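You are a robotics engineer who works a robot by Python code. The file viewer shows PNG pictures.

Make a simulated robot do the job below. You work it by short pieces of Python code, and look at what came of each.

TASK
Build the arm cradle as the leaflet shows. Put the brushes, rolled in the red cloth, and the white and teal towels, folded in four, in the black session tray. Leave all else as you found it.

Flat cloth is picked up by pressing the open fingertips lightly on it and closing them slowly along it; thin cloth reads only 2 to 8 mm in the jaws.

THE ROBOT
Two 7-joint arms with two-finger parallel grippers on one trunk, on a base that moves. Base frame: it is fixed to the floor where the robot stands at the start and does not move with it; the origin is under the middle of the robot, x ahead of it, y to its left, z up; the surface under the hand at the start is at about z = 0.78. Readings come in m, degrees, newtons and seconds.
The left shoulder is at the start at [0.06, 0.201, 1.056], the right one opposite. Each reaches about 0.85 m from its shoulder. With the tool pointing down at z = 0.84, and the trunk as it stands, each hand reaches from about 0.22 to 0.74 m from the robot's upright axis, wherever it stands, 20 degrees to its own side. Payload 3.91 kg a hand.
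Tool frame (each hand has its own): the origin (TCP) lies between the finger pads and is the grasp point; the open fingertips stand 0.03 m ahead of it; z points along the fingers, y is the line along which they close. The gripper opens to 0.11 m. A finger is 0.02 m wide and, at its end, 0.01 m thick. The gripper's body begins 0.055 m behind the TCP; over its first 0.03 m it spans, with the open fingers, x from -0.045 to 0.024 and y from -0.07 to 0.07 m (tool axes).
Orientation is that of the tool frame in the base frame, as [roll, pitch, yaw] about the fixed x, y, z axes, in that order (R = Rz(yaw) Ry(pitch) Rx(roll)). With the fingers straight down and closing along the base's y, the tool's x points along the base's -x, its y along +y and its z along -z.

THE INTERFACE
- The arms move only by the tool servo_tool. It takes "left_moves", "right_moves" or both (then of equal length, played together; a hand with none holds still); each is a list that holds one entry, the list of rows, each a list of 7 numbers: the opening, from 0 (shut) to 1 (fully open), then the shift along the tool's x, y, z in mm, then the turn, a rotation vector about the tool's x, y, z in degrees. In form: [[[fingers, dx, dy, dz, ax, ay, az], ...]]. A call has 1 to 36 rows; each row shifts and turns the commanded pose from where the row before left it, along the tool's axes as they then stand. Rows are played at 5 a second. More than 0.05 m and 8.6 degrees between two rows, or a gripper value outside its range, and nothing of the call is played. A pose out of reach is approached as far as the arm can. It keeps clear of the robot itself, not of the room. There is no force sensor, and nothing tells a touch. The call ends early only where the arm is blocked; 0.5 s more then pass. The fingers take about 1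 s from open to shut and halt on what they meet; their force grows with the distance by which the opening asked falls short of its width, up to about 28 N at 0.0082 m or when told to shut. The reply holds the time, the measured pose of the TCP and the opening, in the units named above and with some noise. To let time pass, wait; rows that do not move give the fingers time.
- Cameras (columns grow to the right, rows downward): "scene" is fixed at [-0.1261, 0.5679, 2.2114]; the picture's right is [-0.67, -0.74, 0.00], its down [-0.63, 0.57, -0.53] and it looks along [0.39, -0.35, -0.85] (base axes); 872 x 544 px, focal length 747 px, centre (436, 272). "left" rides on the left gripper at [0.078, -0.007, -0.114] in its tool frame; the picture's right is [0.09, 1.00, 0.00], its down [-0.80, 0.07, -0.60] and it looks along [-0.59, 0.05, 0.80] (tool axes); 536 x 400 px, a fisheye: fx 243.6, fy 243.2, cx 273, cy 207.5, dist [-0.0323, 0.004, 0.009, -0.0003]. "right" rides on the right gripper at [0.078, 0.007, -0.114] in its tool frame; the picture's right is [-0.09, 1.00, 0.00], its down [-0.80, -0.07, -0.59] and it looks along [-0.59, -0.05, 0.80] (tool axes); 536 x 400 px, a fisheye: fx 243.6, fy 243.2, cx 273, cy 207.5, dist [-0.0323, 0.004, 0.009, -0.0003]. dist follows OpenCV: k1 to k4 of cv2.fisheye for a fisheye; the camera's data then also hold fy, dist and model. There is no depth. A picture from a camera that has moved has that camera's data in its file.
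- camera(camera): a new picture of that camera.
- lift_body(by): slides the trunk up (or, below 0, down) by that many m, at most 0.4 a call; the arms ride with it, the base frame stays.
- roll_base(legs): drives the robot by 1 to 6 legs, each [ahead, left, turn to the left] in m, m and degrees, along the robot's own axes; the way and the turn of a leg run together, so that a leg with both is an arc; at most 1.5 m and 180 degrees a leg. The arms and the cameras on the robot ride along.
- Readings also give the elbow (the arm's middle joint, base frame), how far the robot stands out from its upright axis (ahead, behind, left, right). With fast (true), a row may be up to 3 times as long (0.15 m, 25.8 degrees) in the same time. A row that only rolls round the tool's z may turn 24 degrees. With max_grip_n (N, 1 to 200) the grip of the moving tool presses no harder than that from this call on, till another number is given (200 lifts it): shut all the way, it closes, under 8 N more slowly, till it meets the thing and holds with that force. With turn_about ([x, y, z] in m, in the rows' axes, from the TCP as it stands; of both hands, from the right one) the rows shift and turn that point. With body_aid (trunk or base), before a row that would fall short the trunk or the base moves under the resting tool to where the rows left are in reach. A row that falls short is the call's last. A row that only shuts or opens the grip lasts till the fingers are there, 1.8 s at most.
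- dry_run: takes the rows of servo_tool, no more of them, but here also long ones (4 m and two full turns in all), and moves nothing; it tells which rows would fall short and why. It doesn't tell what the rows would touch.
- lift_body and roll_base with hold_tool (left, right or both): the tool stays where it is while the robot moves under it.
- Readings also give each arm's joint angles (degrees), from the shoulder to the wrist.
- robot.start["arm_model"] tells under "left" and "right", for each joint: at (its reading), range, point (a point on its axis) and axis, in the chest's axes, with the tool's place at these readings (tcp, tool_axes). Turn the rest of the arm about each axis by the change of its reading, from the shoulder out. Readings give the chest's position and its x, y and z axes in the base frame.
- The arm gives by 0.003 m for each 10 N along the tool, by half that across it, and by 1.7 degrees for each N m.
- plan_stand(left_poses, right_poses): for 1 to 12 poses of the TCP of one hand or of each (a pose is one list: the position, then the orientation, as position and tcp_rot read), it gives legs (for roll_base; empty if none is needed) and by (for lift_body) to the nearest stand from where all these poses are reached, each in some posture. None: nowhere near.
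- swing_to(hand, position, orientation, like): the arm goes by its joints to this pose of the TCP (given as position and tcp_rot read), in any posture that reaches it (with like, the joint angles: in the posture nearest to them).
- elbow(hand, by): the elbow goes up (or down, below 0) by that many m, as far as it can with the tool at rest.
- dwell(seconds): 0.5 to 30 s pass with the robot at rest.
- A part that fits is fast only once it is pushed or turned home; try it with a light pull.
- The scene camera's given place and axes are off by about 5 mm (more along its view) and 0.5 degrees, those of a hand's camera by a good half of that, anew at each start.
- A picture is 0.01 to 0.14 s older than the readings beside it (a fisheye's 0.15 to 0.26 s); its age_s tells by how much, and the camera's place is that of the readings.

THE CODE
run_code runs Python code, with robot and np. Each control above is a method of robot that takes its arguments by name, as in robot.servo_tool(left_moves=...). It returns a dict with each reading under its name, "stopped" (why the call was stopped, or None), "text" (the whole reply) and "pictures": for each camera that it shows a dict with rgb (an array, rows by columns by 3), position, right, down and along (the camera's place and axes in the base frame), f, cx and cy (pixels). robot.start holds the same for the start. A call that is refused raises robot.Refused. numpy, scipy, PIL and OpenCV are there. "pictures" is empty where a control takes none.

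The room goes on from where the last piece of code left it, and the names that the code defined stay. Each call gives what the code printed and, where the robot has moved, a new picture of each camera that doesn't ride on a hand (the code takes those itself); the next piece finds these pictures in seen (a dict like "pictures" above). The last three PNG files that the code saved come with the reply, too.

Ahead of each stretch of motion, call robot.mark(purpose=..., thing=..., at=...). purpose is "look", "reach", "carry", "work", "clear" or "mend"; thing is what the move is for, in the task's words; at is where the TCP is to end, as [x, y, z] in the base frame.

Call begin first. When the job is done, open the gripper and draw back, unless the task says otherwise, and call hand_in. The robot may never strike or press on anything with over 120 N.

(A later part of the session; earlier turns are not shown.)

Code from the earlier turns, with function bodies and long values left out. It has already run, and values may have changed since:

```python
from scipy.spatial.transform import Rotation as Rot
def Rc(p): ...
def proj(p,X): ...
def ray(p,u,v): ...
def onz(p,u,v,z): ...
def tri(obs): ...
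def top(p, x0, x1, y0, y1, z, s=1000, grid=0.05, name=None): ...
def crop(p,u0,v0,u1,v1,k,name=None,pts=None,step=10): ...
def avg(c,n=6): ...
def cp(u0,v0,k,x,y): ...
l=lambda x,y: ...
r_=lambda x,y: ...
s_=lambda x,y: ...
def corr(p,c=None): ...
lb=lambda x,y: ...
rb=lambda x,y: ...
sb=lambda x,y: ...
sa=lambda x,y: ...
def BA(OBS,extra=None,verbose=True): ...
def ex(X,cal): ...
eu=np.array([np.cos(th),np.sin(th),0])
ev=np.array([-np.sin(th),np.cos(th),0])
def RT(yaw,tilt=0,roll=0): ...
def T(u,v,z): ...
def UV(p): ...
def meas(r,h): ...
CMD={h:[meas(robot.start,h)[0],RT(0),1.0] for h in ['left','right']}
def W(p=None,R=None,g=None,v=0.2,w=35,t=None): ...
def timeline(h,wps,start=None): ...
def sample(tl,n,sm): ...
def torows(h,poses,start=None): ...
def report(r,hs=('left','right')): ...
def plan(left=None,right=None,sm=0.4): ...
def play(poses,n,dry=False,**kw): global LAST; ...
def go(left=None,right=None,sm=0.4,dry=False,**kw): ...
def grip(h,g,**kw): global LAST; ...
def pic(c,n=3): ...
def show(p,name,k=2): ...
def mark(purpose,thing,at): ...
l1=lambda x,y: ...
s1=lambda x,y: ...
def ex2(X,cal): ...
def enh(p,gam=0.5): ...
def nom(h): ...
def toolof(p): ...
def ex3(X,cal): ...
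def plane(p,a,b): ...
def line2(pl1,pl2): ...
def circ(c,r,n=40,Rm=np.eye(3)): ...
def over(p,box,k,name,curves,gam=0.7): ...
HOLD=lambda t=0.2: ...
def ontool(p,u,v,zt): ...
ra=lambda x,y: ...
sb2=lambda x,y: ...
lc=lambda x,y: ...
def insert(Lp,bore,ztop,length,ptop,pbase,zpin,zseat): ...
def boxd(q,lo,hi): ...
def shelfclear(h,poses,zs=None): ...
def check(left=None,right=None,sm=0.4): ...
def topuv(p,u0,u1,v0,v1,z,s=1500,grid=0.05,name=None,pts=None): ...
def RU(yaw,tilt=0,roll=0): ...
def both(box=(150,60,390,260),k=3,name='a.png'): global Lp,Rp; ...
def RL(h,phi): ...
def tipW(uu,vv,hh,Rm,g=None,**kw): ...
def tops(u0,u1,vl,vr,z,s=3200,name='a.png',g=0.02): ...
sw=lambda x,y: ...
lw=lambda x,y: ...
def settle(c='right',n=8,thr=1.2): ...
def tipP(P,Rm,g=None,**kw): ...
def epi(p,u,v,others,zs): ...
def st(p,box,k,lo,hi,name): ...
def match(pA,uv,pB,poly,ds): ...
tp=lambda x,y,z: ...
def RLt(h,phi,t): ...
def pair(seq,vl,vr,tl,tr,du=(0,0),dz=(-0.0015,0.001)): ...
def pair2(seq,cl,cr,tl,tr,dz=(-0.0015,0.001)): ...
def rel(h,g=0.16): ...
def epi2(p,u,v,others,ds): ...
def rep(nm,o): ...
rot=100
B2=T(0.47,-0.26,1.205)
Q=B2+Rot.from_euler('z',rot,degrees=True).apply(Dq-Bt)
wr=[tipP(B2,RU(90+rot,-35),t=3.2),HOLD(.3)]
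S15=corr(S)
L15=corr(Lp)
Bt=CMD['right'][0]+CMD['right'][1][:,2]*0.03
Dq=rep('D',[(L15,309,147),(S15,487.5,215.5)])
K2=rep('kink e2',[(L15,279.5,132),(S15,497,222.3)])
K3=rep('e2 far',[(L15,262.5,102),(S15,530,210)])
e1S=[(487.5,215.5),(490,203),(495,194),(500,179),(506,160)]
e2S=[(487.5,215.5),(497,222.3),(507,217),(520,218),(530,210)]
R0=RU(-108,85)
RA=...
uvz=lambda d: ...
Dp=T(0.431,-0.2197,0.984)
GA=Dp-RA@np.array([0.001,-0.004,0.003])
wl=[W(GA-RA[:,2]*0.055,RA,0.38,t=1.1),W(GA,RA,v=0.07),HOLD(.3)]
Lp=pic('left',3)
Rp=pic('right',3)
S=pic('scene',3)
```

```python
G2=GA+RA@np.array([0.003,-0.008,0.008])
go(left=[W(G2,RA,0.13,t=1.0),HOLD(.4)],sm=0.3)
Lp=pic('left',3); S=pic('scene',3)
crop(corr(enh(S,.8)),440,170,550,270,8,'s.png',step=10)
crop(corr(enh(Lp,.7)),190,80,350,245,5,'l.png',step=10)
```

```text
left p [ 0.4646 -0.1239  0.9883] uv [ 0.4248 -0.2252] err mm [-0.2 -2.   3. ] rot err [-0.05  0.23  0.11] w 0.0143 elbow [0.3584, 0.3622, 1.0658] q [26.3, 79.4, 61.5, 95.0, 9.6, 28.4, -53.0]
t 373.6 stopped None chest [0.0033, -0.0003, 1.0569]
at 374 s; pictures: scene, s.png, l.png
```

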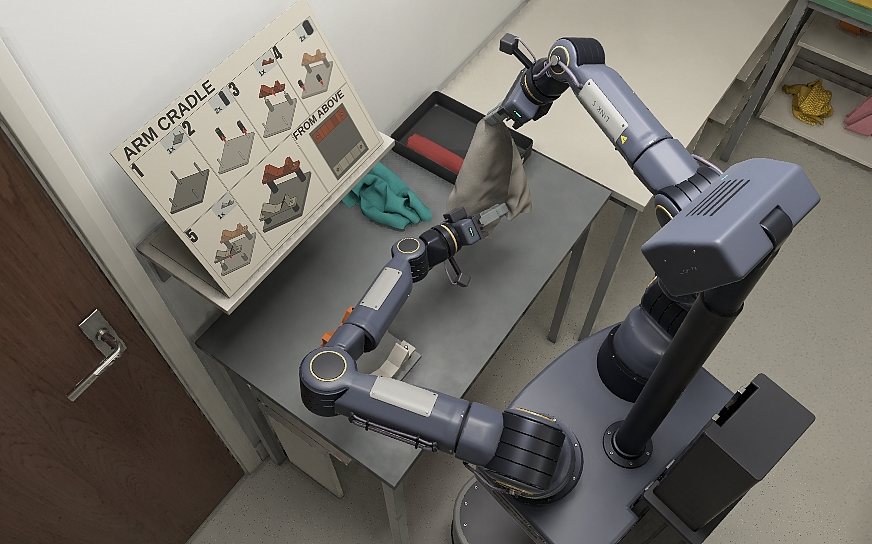

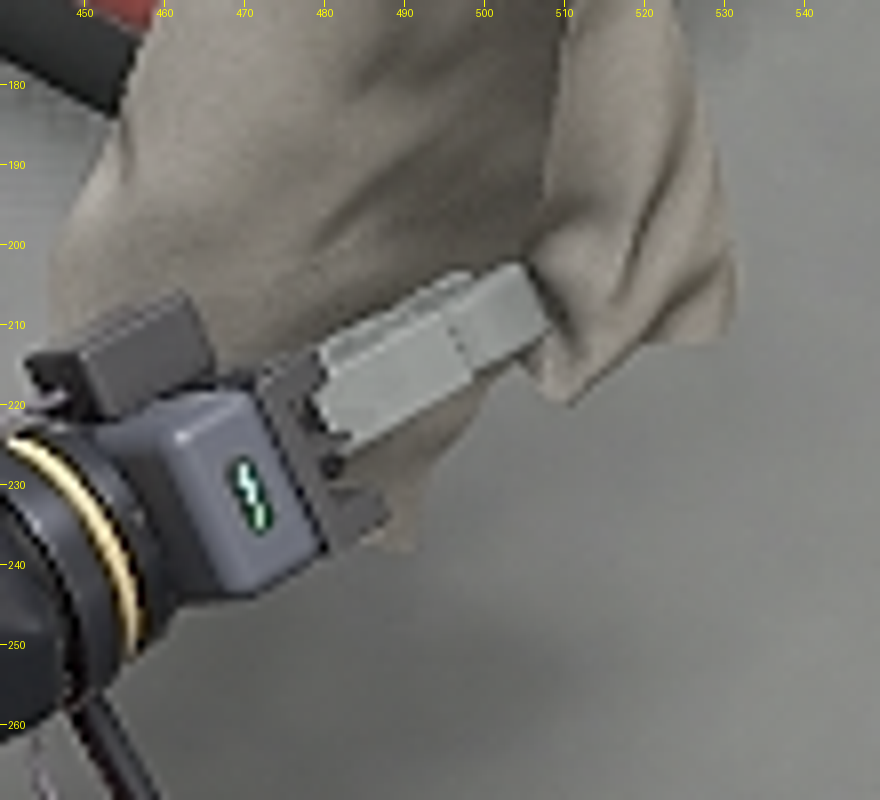

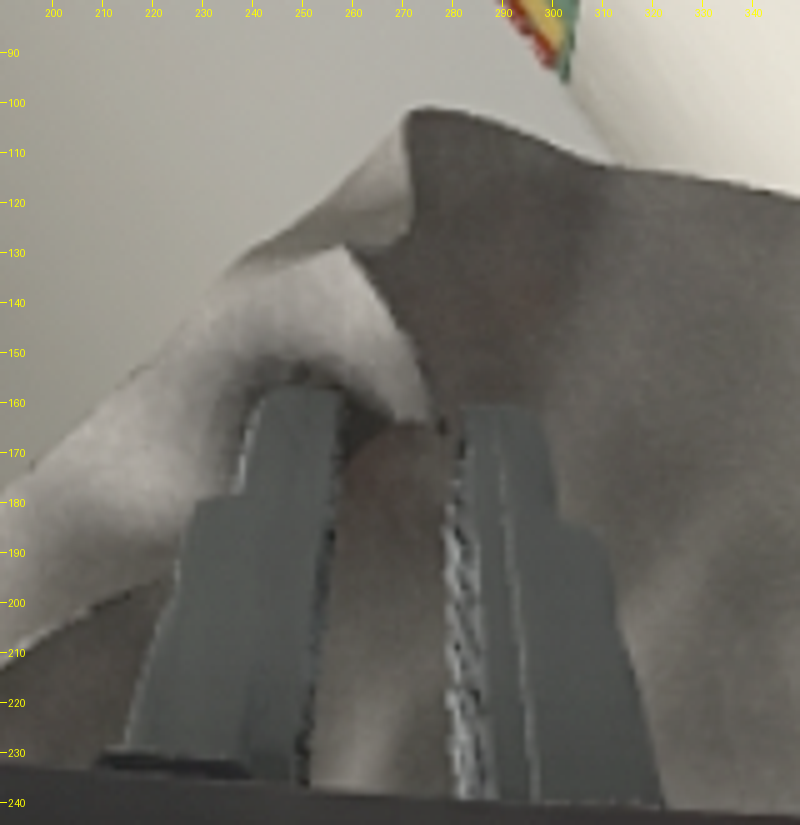

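```python
crop(enh(L15,.7),200,0,460,260,4,'l.png',step=20)
crop(enh(S15,.8),435,100,545,250,7,'s.png',step=10)
crop(enh(Lp,.7),150,20,480,260,3,'r.png',step=20)
```

```text
at 374 s; pictures: l.png, s.png, r.png
```

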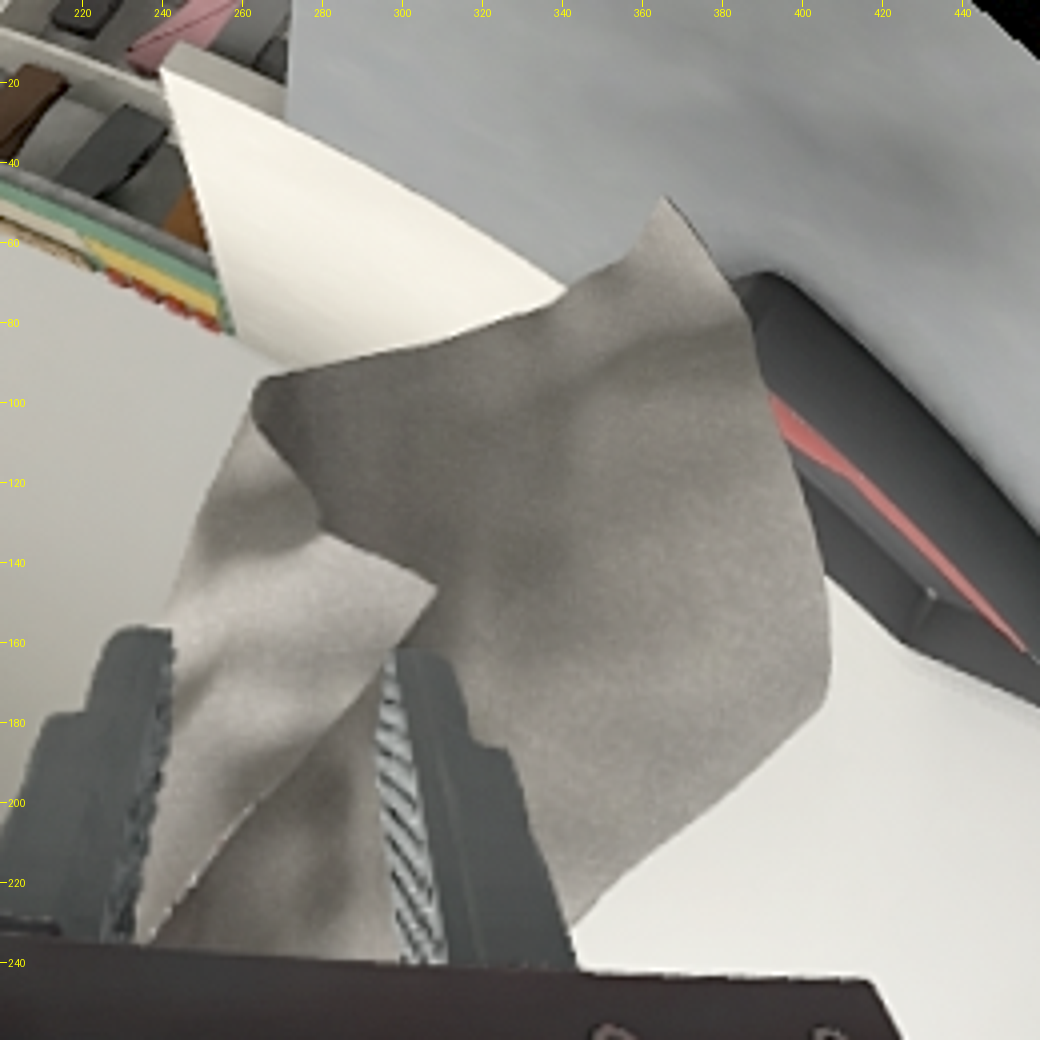

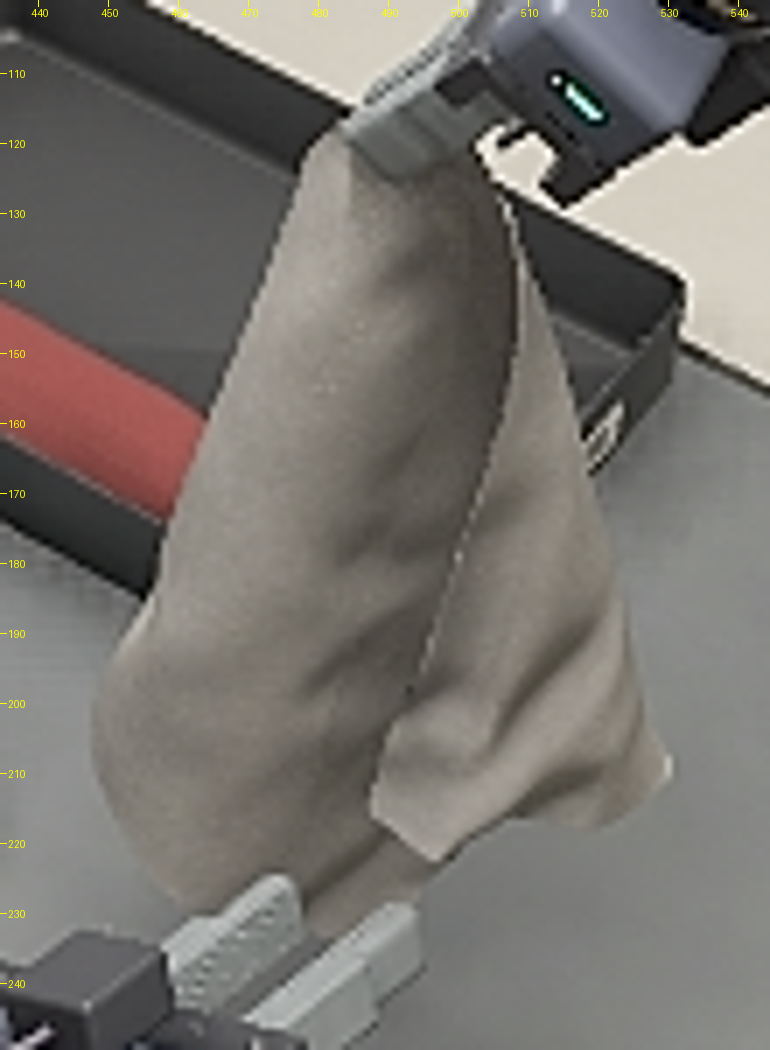

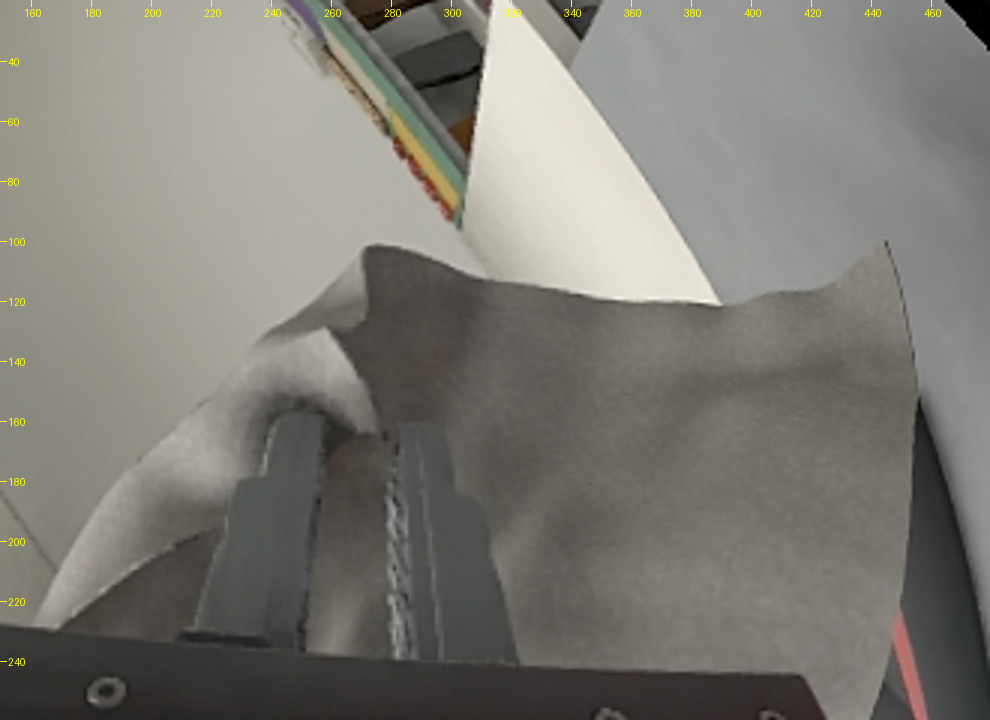

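```python
def RLr(yaw,tilt,roll):
    R0=RU(yaw,tilt); c=[R0@Rot.from_euler('z',a,degrees=True).as_matrix() for a in (roll,-roll)]
    return min(c,key=lambda M:M[2,1]*np.sign(roll) if roll else 0)
Q=Bt+Rot.from_euler('z',35,degrees=True).apply(Dq-Bt);print(UV(Q))
RAo=RA;RA=RLr(-113,88,25);print([uvz(RA[:,i]) for i in range(3)])
GA=Q-RA@np.array([0.010,0.006,0.008])
wl=[W(CMD['left'][0]-RAo[:,2]*0.06,RAo,0.36,t=0.9),W(GA-RA[:,2]*0.07,RA,t=1.2),HOLD(.3)]
wr=[HOLD(.6),tipP(Bt,RU(227,-35),t=1.5),HOLD(.3)]
check(left=wl,right=wr)
go(left=wl,right=wr)
settle('left')
Lp=pic('left',3); S=pic('scene',3)
crop(corr(enh(S,.8)),440,150,560,270,8,'s.png',step=10,pts=[Q])
crop(corr(enh(Lp,.7)),180,20,420,250,4,'l.png',step=10,pts=[Q])
```

```text
[ 0.4219 -0.2539  0.9695]
[array([-0.38,  0.19, -0.91]), array([ 0.84, -0.34, -0.42]), array([-0.39, -0.92, -0.03])]
left shelf clearance min 0.100 at row 12; wrist reach max 0.467
right shelf clearance min 0.173 at row 0; wrist reach max 0.521
every row is in reach
left p [ 0.4797 -0.0769  0.9865] uv [ 0.4501 -0.1828] err mm [-0.7 -1.   2.7] rot err [-0.11  0.47  0.21] w 0.0392 elbow [0.3405, 0.3842, 1.0271] q [32.6, 83.7, 66.7, 89.2, -0.2, 43.1, -72.4]
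right p [ 0.5072 -0.163   1.2284] uv [ 0.4575 -0.2729] err mm [-0.6 -0.5 -1.2] rot err [ 0.04  0.07 -0.24] w 0.0018 elbow [0.1443, -0.1861, 1.3846] q [-56.4, 26.3, -73.9, 74.3, -140.5, -82.9, -75.2]
t 377.0 stopped None chest [0.0035, -0.0003, 1.0569]
settle 6 0
at 381 s; pictures: scene, s.png, l.png
```

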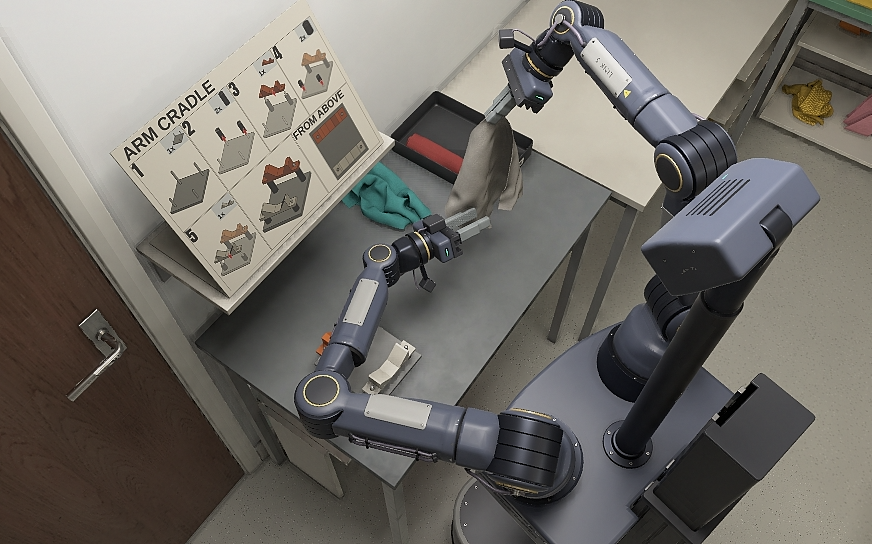

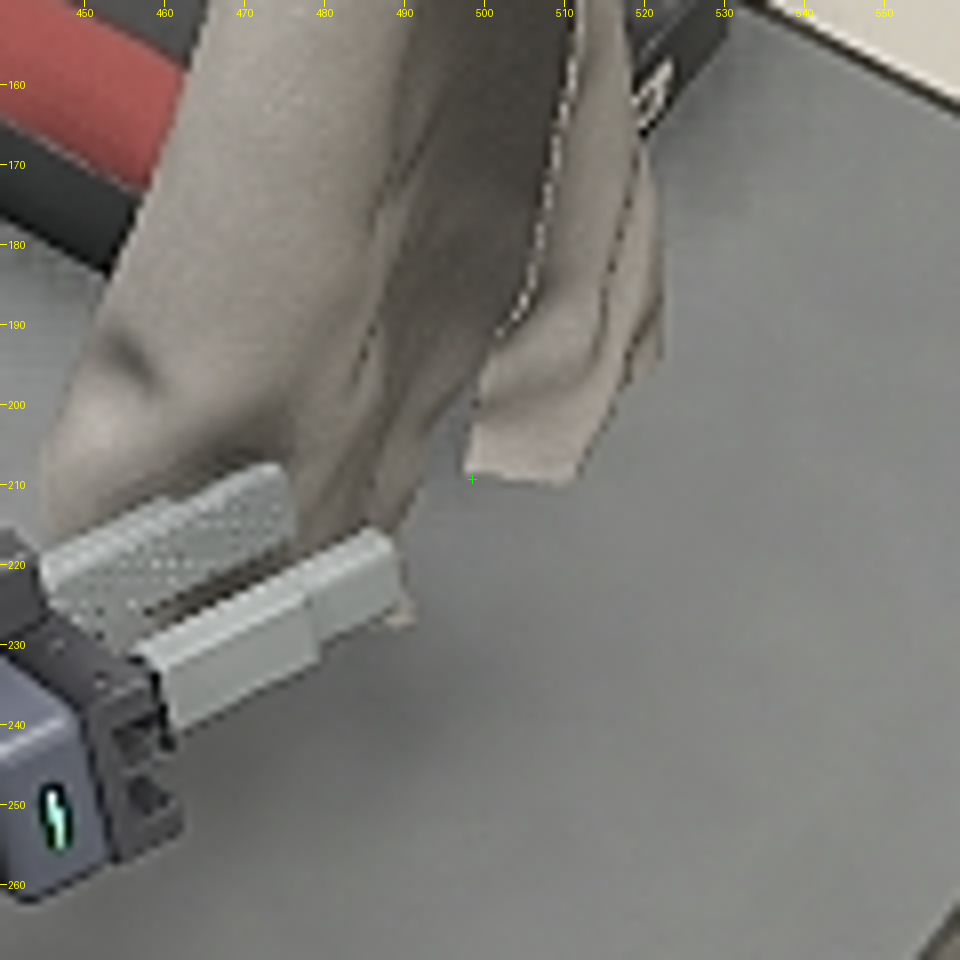

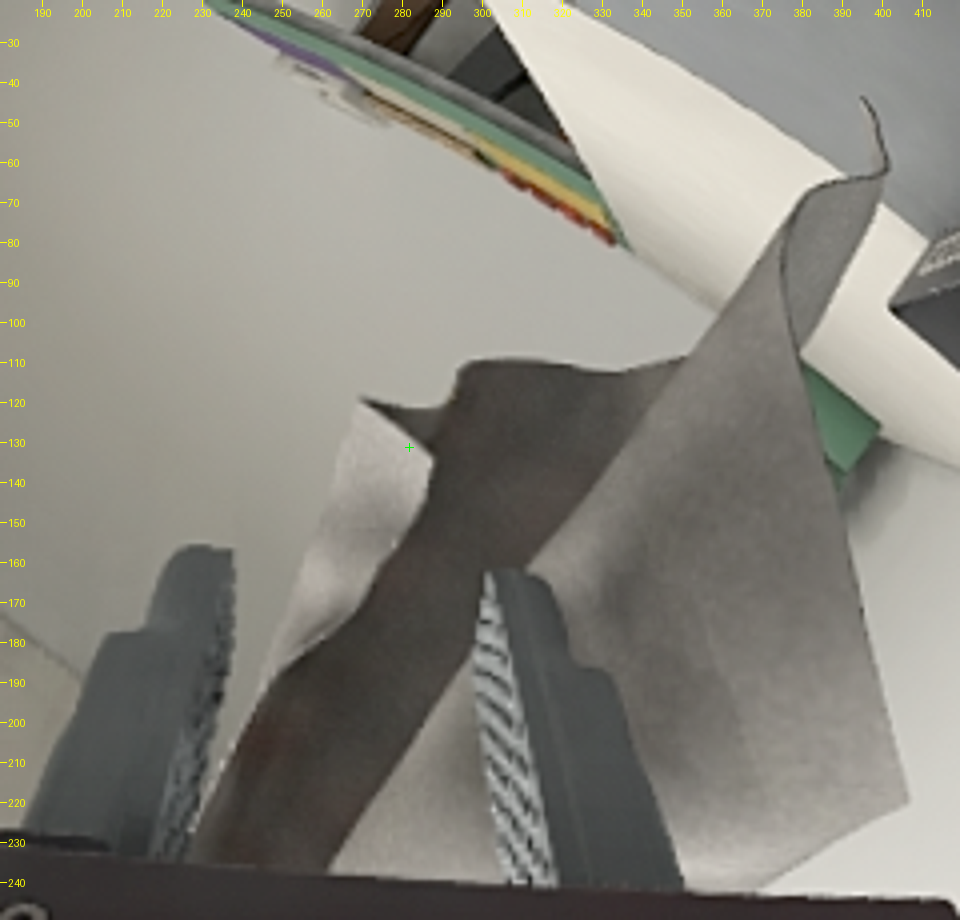

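```python
S16=corr(S);L16=corr(Lp)
Dq=rep('D',[(L16,288,134),(S16,497.5,208)])
K2=rep('K2',[(L16,269.3,119),(S16,510.5,210)])
e1S=[(497.5,208),(500,194),(505,187),(508,175),(511,157)]
for uv in [(286,145),(277,158),(268,174),(250,187),(240,203),(228,228)]:
    dd,q,x=match(L16,uv,S16,e1S,np.arange(0.15,0.35,0.001)); print('e1',uv,round(dd,1),np.round(UV(q),3),np.round(x,1),np.round(RA.T@(q-GA)*1000))
wS=[(489,160),(487,178),(485,195),(478,216)]
for uv in [(340,125),(315,158),(290,192),(265,232)]:
    dd,q,x=match(L16,uv,S16,wS,np.arange(0.12,0.35,0.001)); print('wing fold',uv,round(dd,1),np.round(UV(q),3),np.round(x,1),np.round(RA.T@(q-GA)*1000))
rep('wing end',[(L16,406.5,219.5),(S16,444.5,210)])
rep('low',[(L16,395,43),(S16,490,228)])
```

```text
D [ 0.4263 -0.2563  0.9687] [[-0.4, -0.5], [-0.2, -0.1]] 0.24 tool [ 8.5 10.9  8.5]
K2 [ 0.4021 -0.2675  0.9692] [[-0.9, -1.2], [-0.4, -0.5]] 0.246 tool [15.  -5.8 28.3]
e1 (286, 145) 0.1 [ 0.429 -0.265  0.98 ] [498.8 201.2] [-4. 11. 15.]
e1 (277, 158) 0.1 [ 0.429 -0.264  0.995] [499.4 197.1] [-17.   5.  14.]
e1 (268, 174) 0.0 [ 0.427 -0.282  1.02 ] [505.8 184.1] [-43.  -1.  30.]
e1 (250, 187) 0.0 [ 0.421 -0.27   1.037] [505.7 184.3] [-54. -18.  20.]
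e1 (240, 203) 0.1 [ 0.42  -0.273  1.061] [507.9 175.9] [-76. -28.  23.]
e1 (228, 228) 0.1 [ 0.422 -0.279  1.103] [510.6 159.8] [-115.  -42.   26.]
wing fold (340, 125) 0.9 [ 0.457 -0.237  0.937] [478.8 216.4] [ 30.  44. -21.]
wing fold (315, 158) 0.0 [ 0.456 -0.242  0.969] [481.5 205.6] [ -0.  31. -16.]
wing fold (290, 192) 0.1 [ 0.456 -0.253  1.009] [485.6 190.6] [-38.  18.  -8.]
wing fold (265, 232) 0.1 [ 0.459 -0.26   1.062] [487.9 170.7] [-89.  -0.  -4.]
wing end [ 0.5217 -0.1986  0.9516] [[-1.8, -2.4], [-0.9, -0.1]] 0.266 tool [ -0.8  78.6 -81.2]
low [ 0.4531 -0.2837  0.8441] [[-0.6, -1.0], [-0.3, -0.3]] 0.362 tool [106.   95.3  27.6]
at 381 s; pictures: none, as the robot has not moved
```

```python
G2=GA+RA@np.array([0.002,0.002,0.005])
go(left=[W(G2-RA[:,2]*0.04,RA,0.27,t=0.7),W(G2,RA,v=0.06),HOLD(.3)],sm=0.3)
Lp=pic('left',3); S=pic('scene',3)
crop(corr(enh(S,.8)),450,160,550,250,8,'s.png',step=10)
crop(corr(enh(Lp,.7)),190,80,350,245,5,'l.png',step=10,pts=[Dq,K2])
```

```text
left p [ 0.468  -0.1526  0.9796] uv [ 0.4217 -0.254 ] err mm [-0.4 -2.8  1.1] rot err [0.05 0.43 0.07] w 0.0305 elbow [0.3705, 0.3302, 1.0196] q [23.4, 88.0, 65.8, 87.2, -0.5, 35.0, -72.4]
t 382.7 stopped None chest [0.002, -0.0001, 1.0568]
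at 384 s; pictures: scene, s.png, l.png
```

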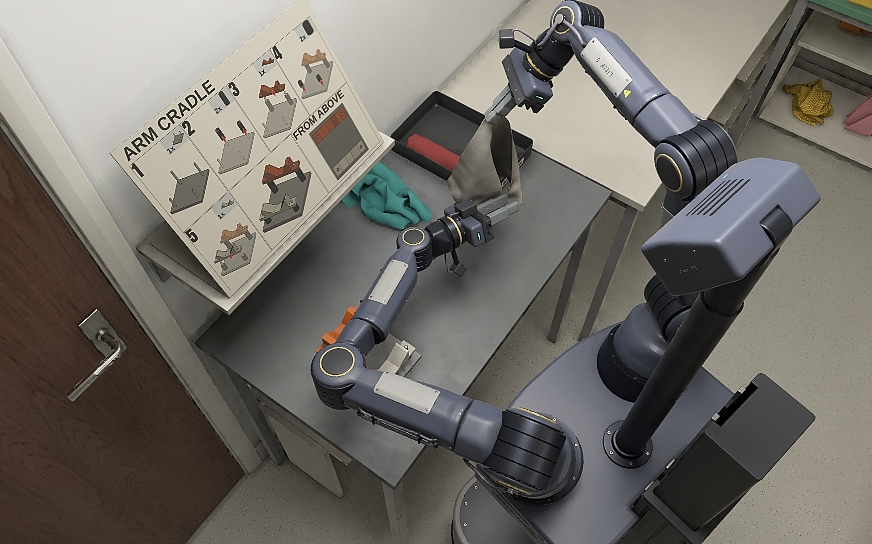

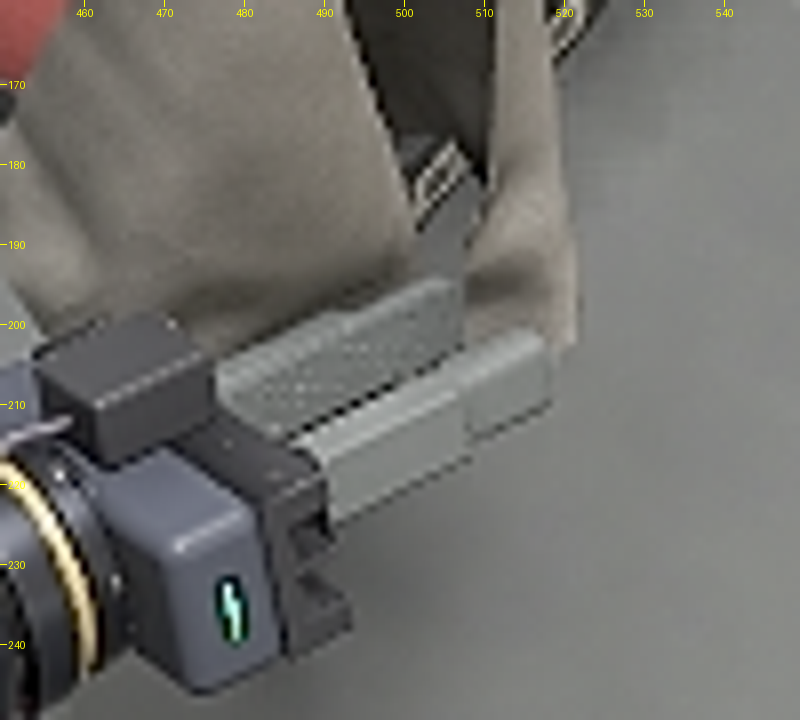

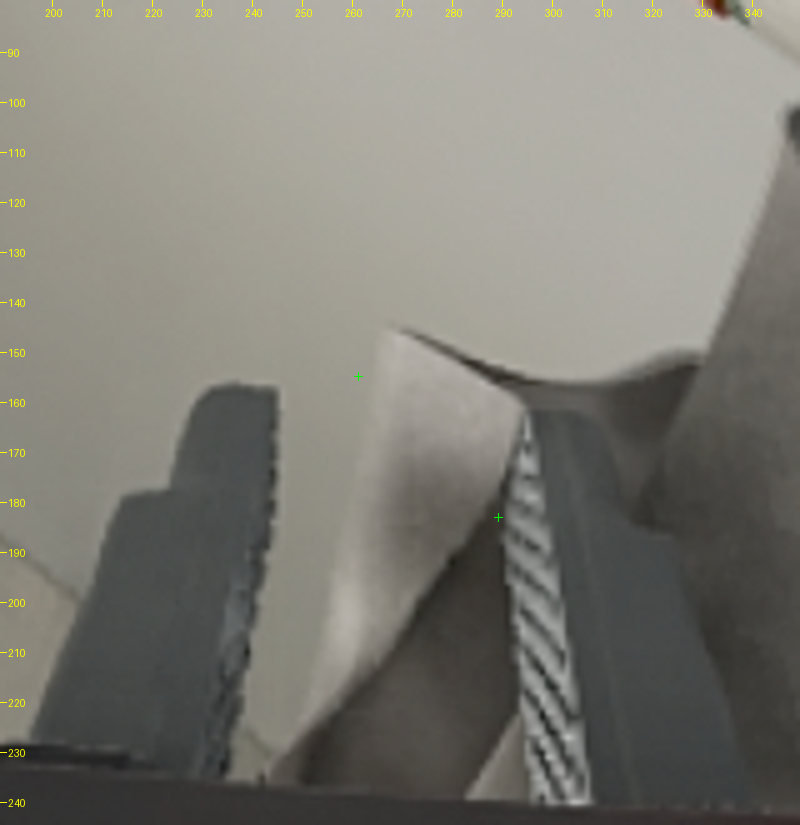

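```python
RAo=RA;RA=RLr(-103,88,6)
GA=Dq-RA@np.array([0.005,0.0,0.004])
go(left=[W(GA-RA[:,2]*0.06-RA[:,1]*0.008,RA,0.25,t=1.4),HOLD(.3)],sm=0.3)
settle('left')
Lp=pic('left',3); S=pic('scene',3)
crop(corr(enh(S,.8)),450,150,550,250,8,'s.png',step=10,pts=[Dq,K2])
crop(corr(enh(Lp,.7)),190,60,370,245,5,'l.png',step=10,pts=[Dq,K2])
```

```text
left p [ 0.4645 -0.0915  0.9785] uv [ 0.432  -0.1936] err mm [-1.1 -1.4  1.7] rot err [-0.02  0.4   0.  ] w 0.0274 elbow [0.3305, 0.3936, 1.0011] q [36.5, 87.4, 69.3, 99.8, -8.5, 25.3, -86.1]
t 386.1 stopped None chest [0.0019, 0.0001, 1.0568]
settle 6 0
at 390 s; pictures: scene, s.png, l.png
```

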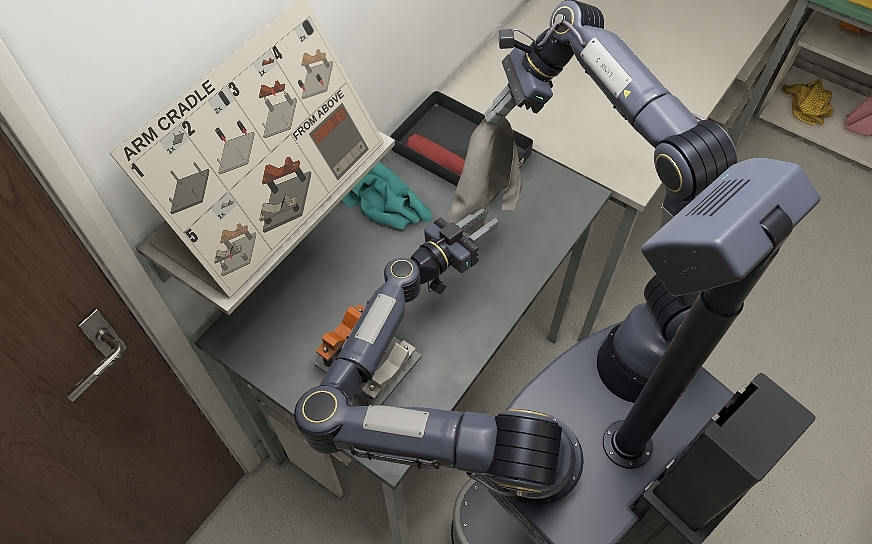

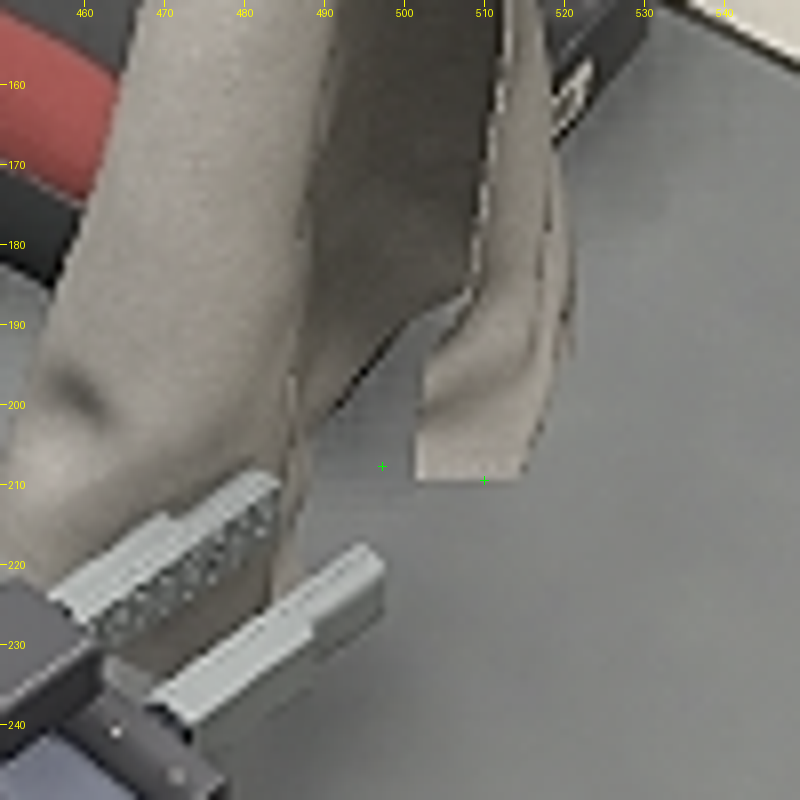

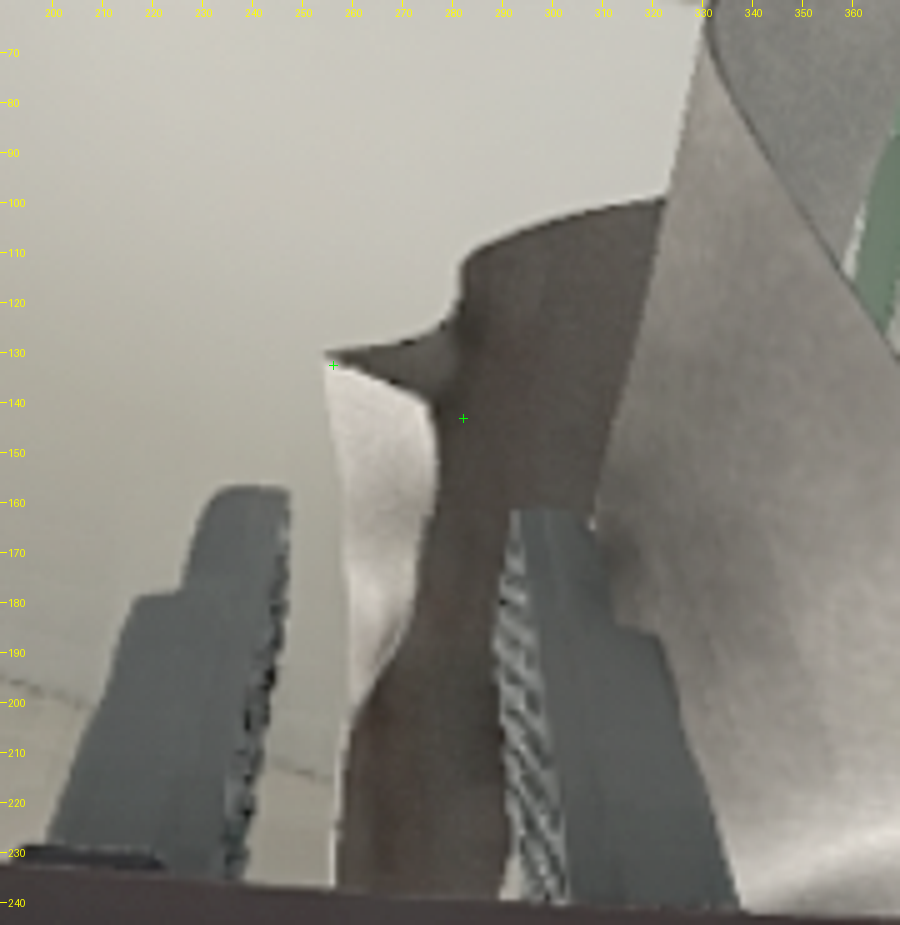

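```python
S17=corr(S);L17=corr(Lp)
GA=np.array([0.4645,-0.0915,0.9785])
Dq=rep('D',[(L17,276,140),(S17,501.5,209.3)])
K2=rep('K2',[(L17,254.3,130.3),(S17,514.5,209.5)])
wS=[(491,155),(488.5,180),(488,205),(486,222)]
for uv in [(323,100),(315,130),(308,160),(300,195),(291,235)]:
    dd,q,x=match(L17,uv,S17,wS,np.arange(0.10,0.35,0.001)); print('wing fold',uv,round(dd,1),np.round(UV(q),3),np.round(x,1),np.round(RA.T@(q-GA)*1000))
e1S=[(501.5,209.3),(502.5,195),(508,187),(510,175),(512,157)]
for uv in [(277,152),(274,170),(270,187),(261,202),(257,230)]:
    dd,q,x=match(L17,uv,S17,e1S,np.arange(0.15,0.35,0.001)); print('e1',uv,round(dd,1),np.round(UV(q),3),np.round(x,1),np.round(RA.T@(q-GA)*1000))
# finger corners as the camera sees them
for uv in [(292,161.5),(247.5,157),(306,163)]:
    d=RA.T@ray(L17,*uv);o=RA.T@(L17['position']-GA); print(uv,np.round((o+d*(0.03-o[2])/d[2])*1000,1))
```

```text
D [ 0.4192 -0.2591  0.9678] [[-1.7, -1.1], [-0.6, -0.5]] 0.243 tool [ 8.1  3.1 67. ]
K2 [ 0.3968 -0.2737  0.9688] [[-1.9, -1.2], [-0.7, -0.6]] 0.248 tool [  8.3 -15.5  86.3]
wing fold (323, 100) 0.0 [ 0.447 -0.253  0.928] [486.7 215.8] [46. 33. 56.]
wing fold (315, 130) 0.1 [ 0.448 -0.254  0.951] [487.6 208.8] [22. 31. 57.]
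wing fold (308, 160) 0.0 [ 0.449 -0.255  0.976] [488.1 201.2] [-2. 30. 56.]
wing fold (300, 195) 0.1 [ 0.451 -0.255  1.007] [488.2 191.6] [-34.  28.  54.]
wing fold (291, 235) 0.0 [ 0.454 -0.257  1.052] [488.8 176.2] [-79.  27.  54.]
e1 (277, 152) 0.1 [ 0.423 -0.267  0.981] [501.9 201.9] [-6.  7. 73.]
e1 (274, 170) 0.0 [ 0.423 -0.267  0.998] [502.3 196.5] [-23.   6.  73.]
e1 (270, 187) 0.1 [ 0.421 -0.284  1.024] [508.6 183.7] [-50.   5.  88.]
e1 (261, 202) 0.0 [ 0.417 -0.275  1.038] [508.7 183.2] [-62.  -3.  80.]
e1 (257, 230) 0.0 [ 0.418 -0.278  1.076] [510.6 169.7] [-101.   -5.   82.]
(292, 161.5) [ 7.2 14.6 30. ]
(247.5, 157) [  7.8 -14.2  30. ]
(306, 163) [ 7.2 23.9 30. ]
at 390 s; pictures: none, as the robot has not moved
```

```python
P0=CMD['left'][0]
G2=P0+RA@np.array([0.002,-0.003,0.060])
go(left=[W(P0+RA@np.array([0.002,-0.004,0.02]),RA,v=0.05),W(G2,RA,v=0.05),HOLD(.3)],sm=0.3)
Lp=pic('left',3); S=pic('scene',3)
crop(corr(enh(S,.8)),450,160,550,250,8,'s.png',step=10)
crop(corr(enh(Lp,.7)),190,80,350,245,5,'l.png',step=10,pts=[Dq,K2])
```

```text
left p [ 0.4616 -0.1512  0.9744] uv [ 0.4158 -0.2512] err mm [-0.8 -1.2  1.4] rot err [-0.02  0.4   0.  ] w 0.0274 elbow [0.3582, 0.3447, 0.9976] q [27.9, 91.0, 68.3, 96.5, -9.2, 19.1, -85.7]
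t 391.8 stopped None chest [0.002, -0.0001, 1.0568]
at 393 s; pictures: scene, s.png, l.png
```

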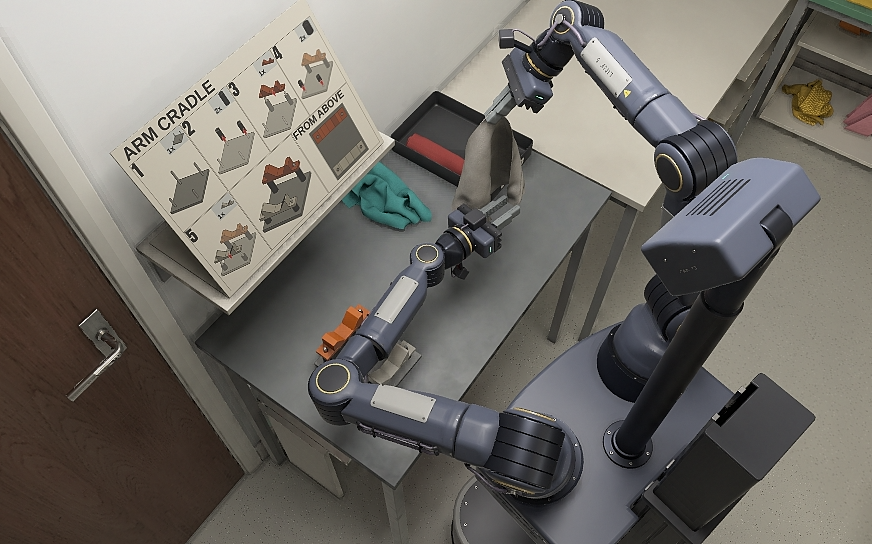

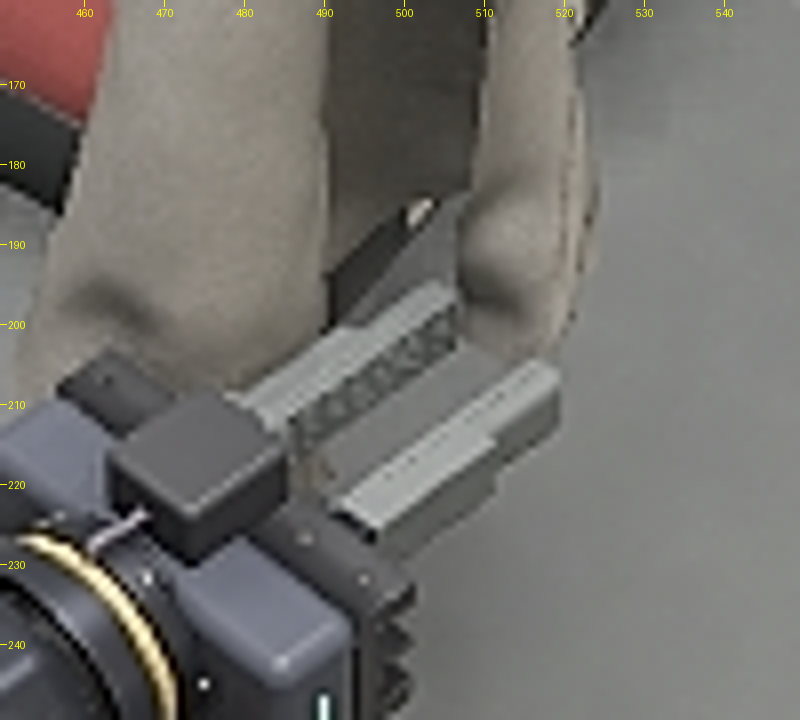

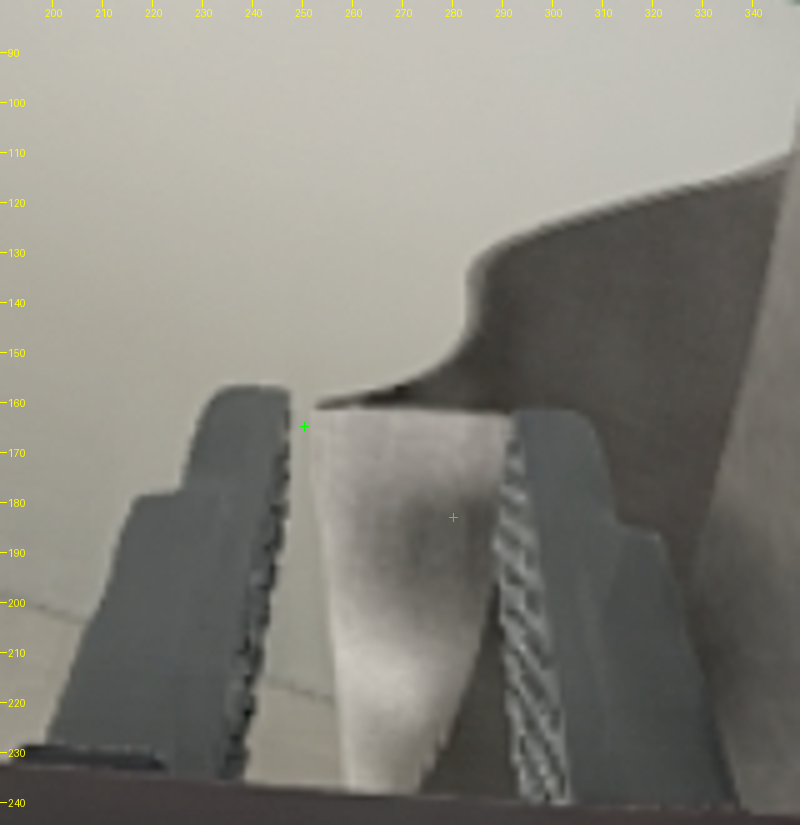

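```python
P0=CMD['left'][0]
tp=lambda x,y,z: P0+RA@np.array([x,y,z])/1000
go(left=[W(tp(0,2,-32),RA,0.29,t=0.8),W(tp(0,5,-32),RA,t=0.5),HOLD(.6),W(tp(0,5,-5),RA,v=0.035),HOLD(.3)],sm=0.3)
Lp=pic('left',3); S=pic('scene',3)
crop(corr(enh(S,.8)),450,160,550,250,8,'s.png',step=10)
crop(corr(enh(Lp,.7)),190,80,350,245,5,'l.png',step=10,pts=[Dq,K2])
```

```text
left p [ 0.4668 -0.1475  0.9758] uv [ 0.4217 -0.2487] err mm [-0.6 -2.5  3.2] rot err [ 0.    0.18 -0.1 ] w 0.0323 elbow [0.3601, 0.3493, 1.0005] q [28.3, 90.8, 68.5, 95.8, -9.5, 20.3, -85.6]
t 396.0 stopped None chest [0.002, -0.0001, 1.0568]
at 397 s; pictures: scene, s.png, l.png
```

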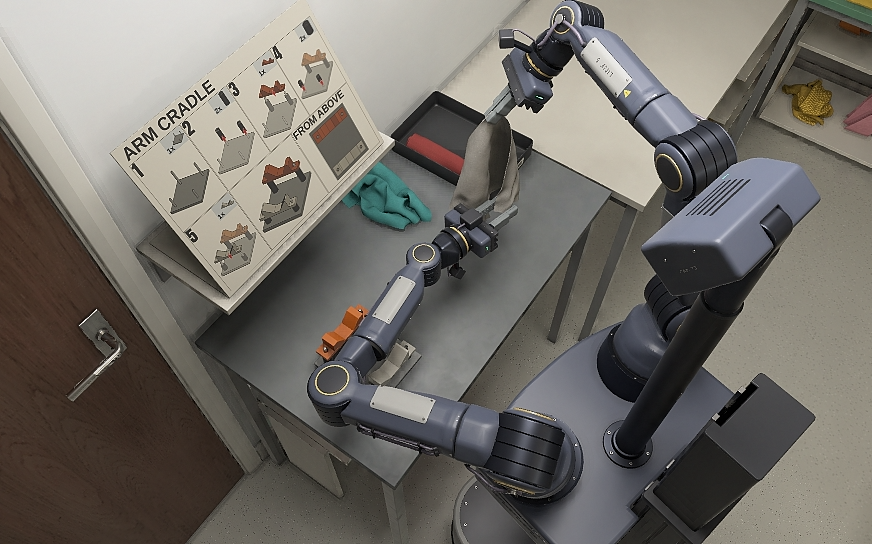

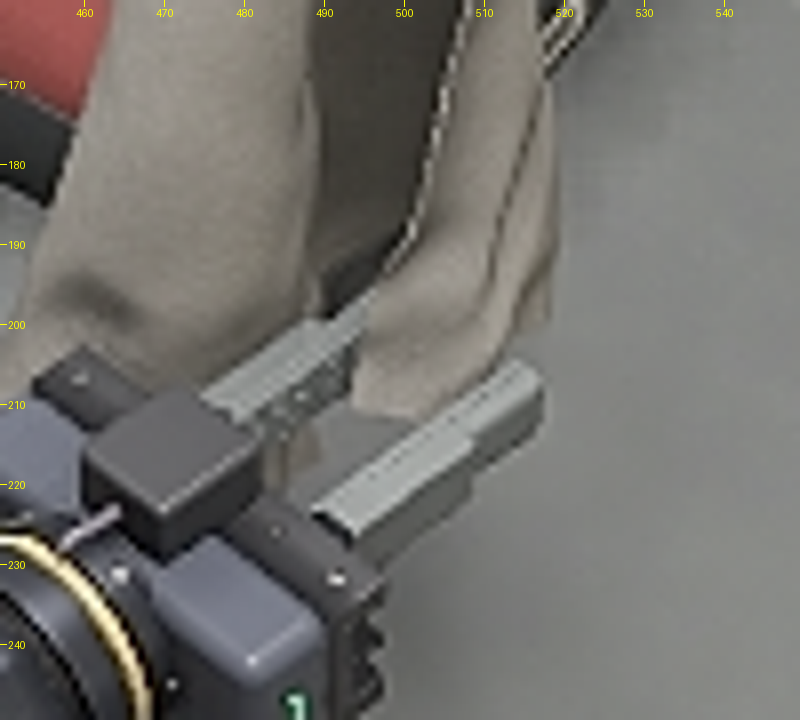

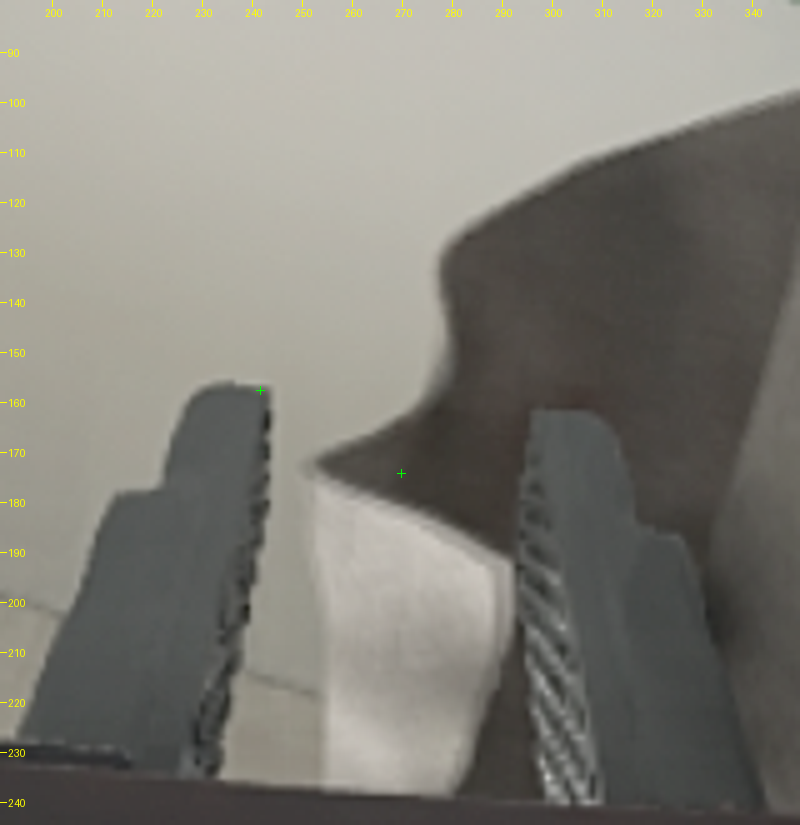

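```python
settle('left')
Lp=pic('left',3); a=crop(corr(enh(Lp,.7)),190,80,350,245,4,step=10)
L18=corr(Lp)
S=pic('scene',3); crop(corr(enh(S,.8)),450,160,550,250,8,'s.png',step=10); a.save('l.png')
```

```text
settle 1 0
at 397 s; pictures: s.png, l.png
```

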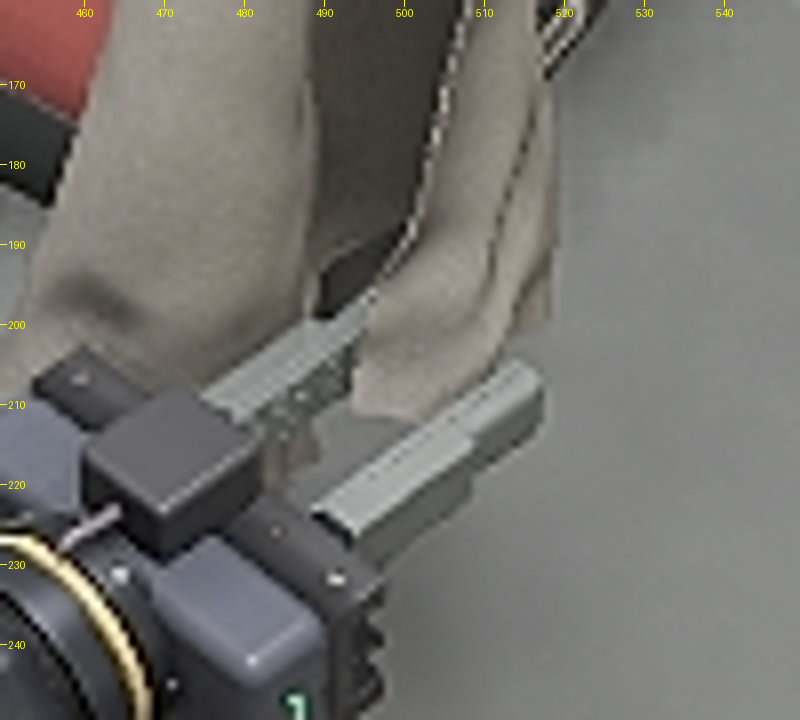

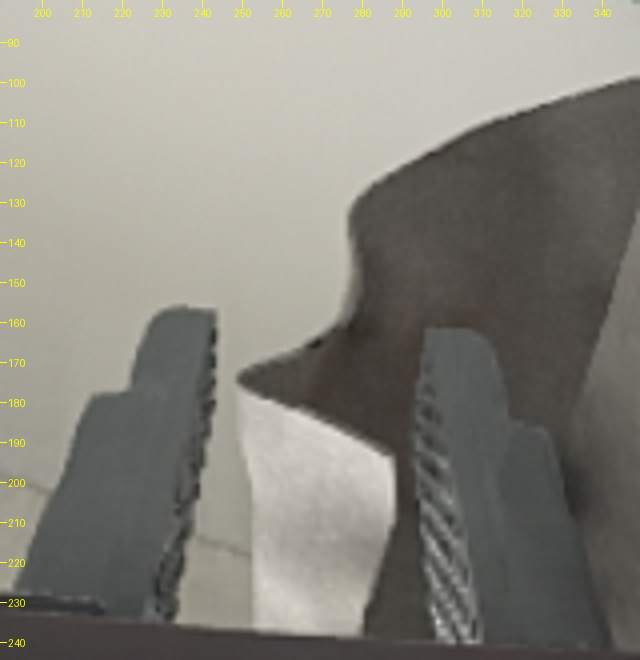

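```python
P0=CMD['left'][0]
go(left=[W(P0+RA@np.array([0,-0.002,-0.009]),RA,0.0,t=0.9),HOLD(.6)],sm=0.2,max_grip_n=15)
Lp=pic('left',3); S=pic('scene',3)
crop(corr(enh(S,.8)),450,160,550,250,8,'s.png',step=10)
crop(corr(enh(Lp,.7)),190,80,350,245,5,'l.png',step=10)
```

```text
left p [ 0.4646 -0.1384  0.9755] uv [ 0.4216 -0.2394] err mm [-0.8 -2.4  2.3] rot err [ 0.12  0.14 -0.11] w 0.002 elbow [0.3544, 0.3581, 0.9979] q [29.8, 90.2, 68.6, 97.0, -9.6, 20.7, -85.7]
t 399.6 stopped None chest [0.002, 0.0, 1.0568]
at 400 s; pictures: scene, s.png, l.png
```

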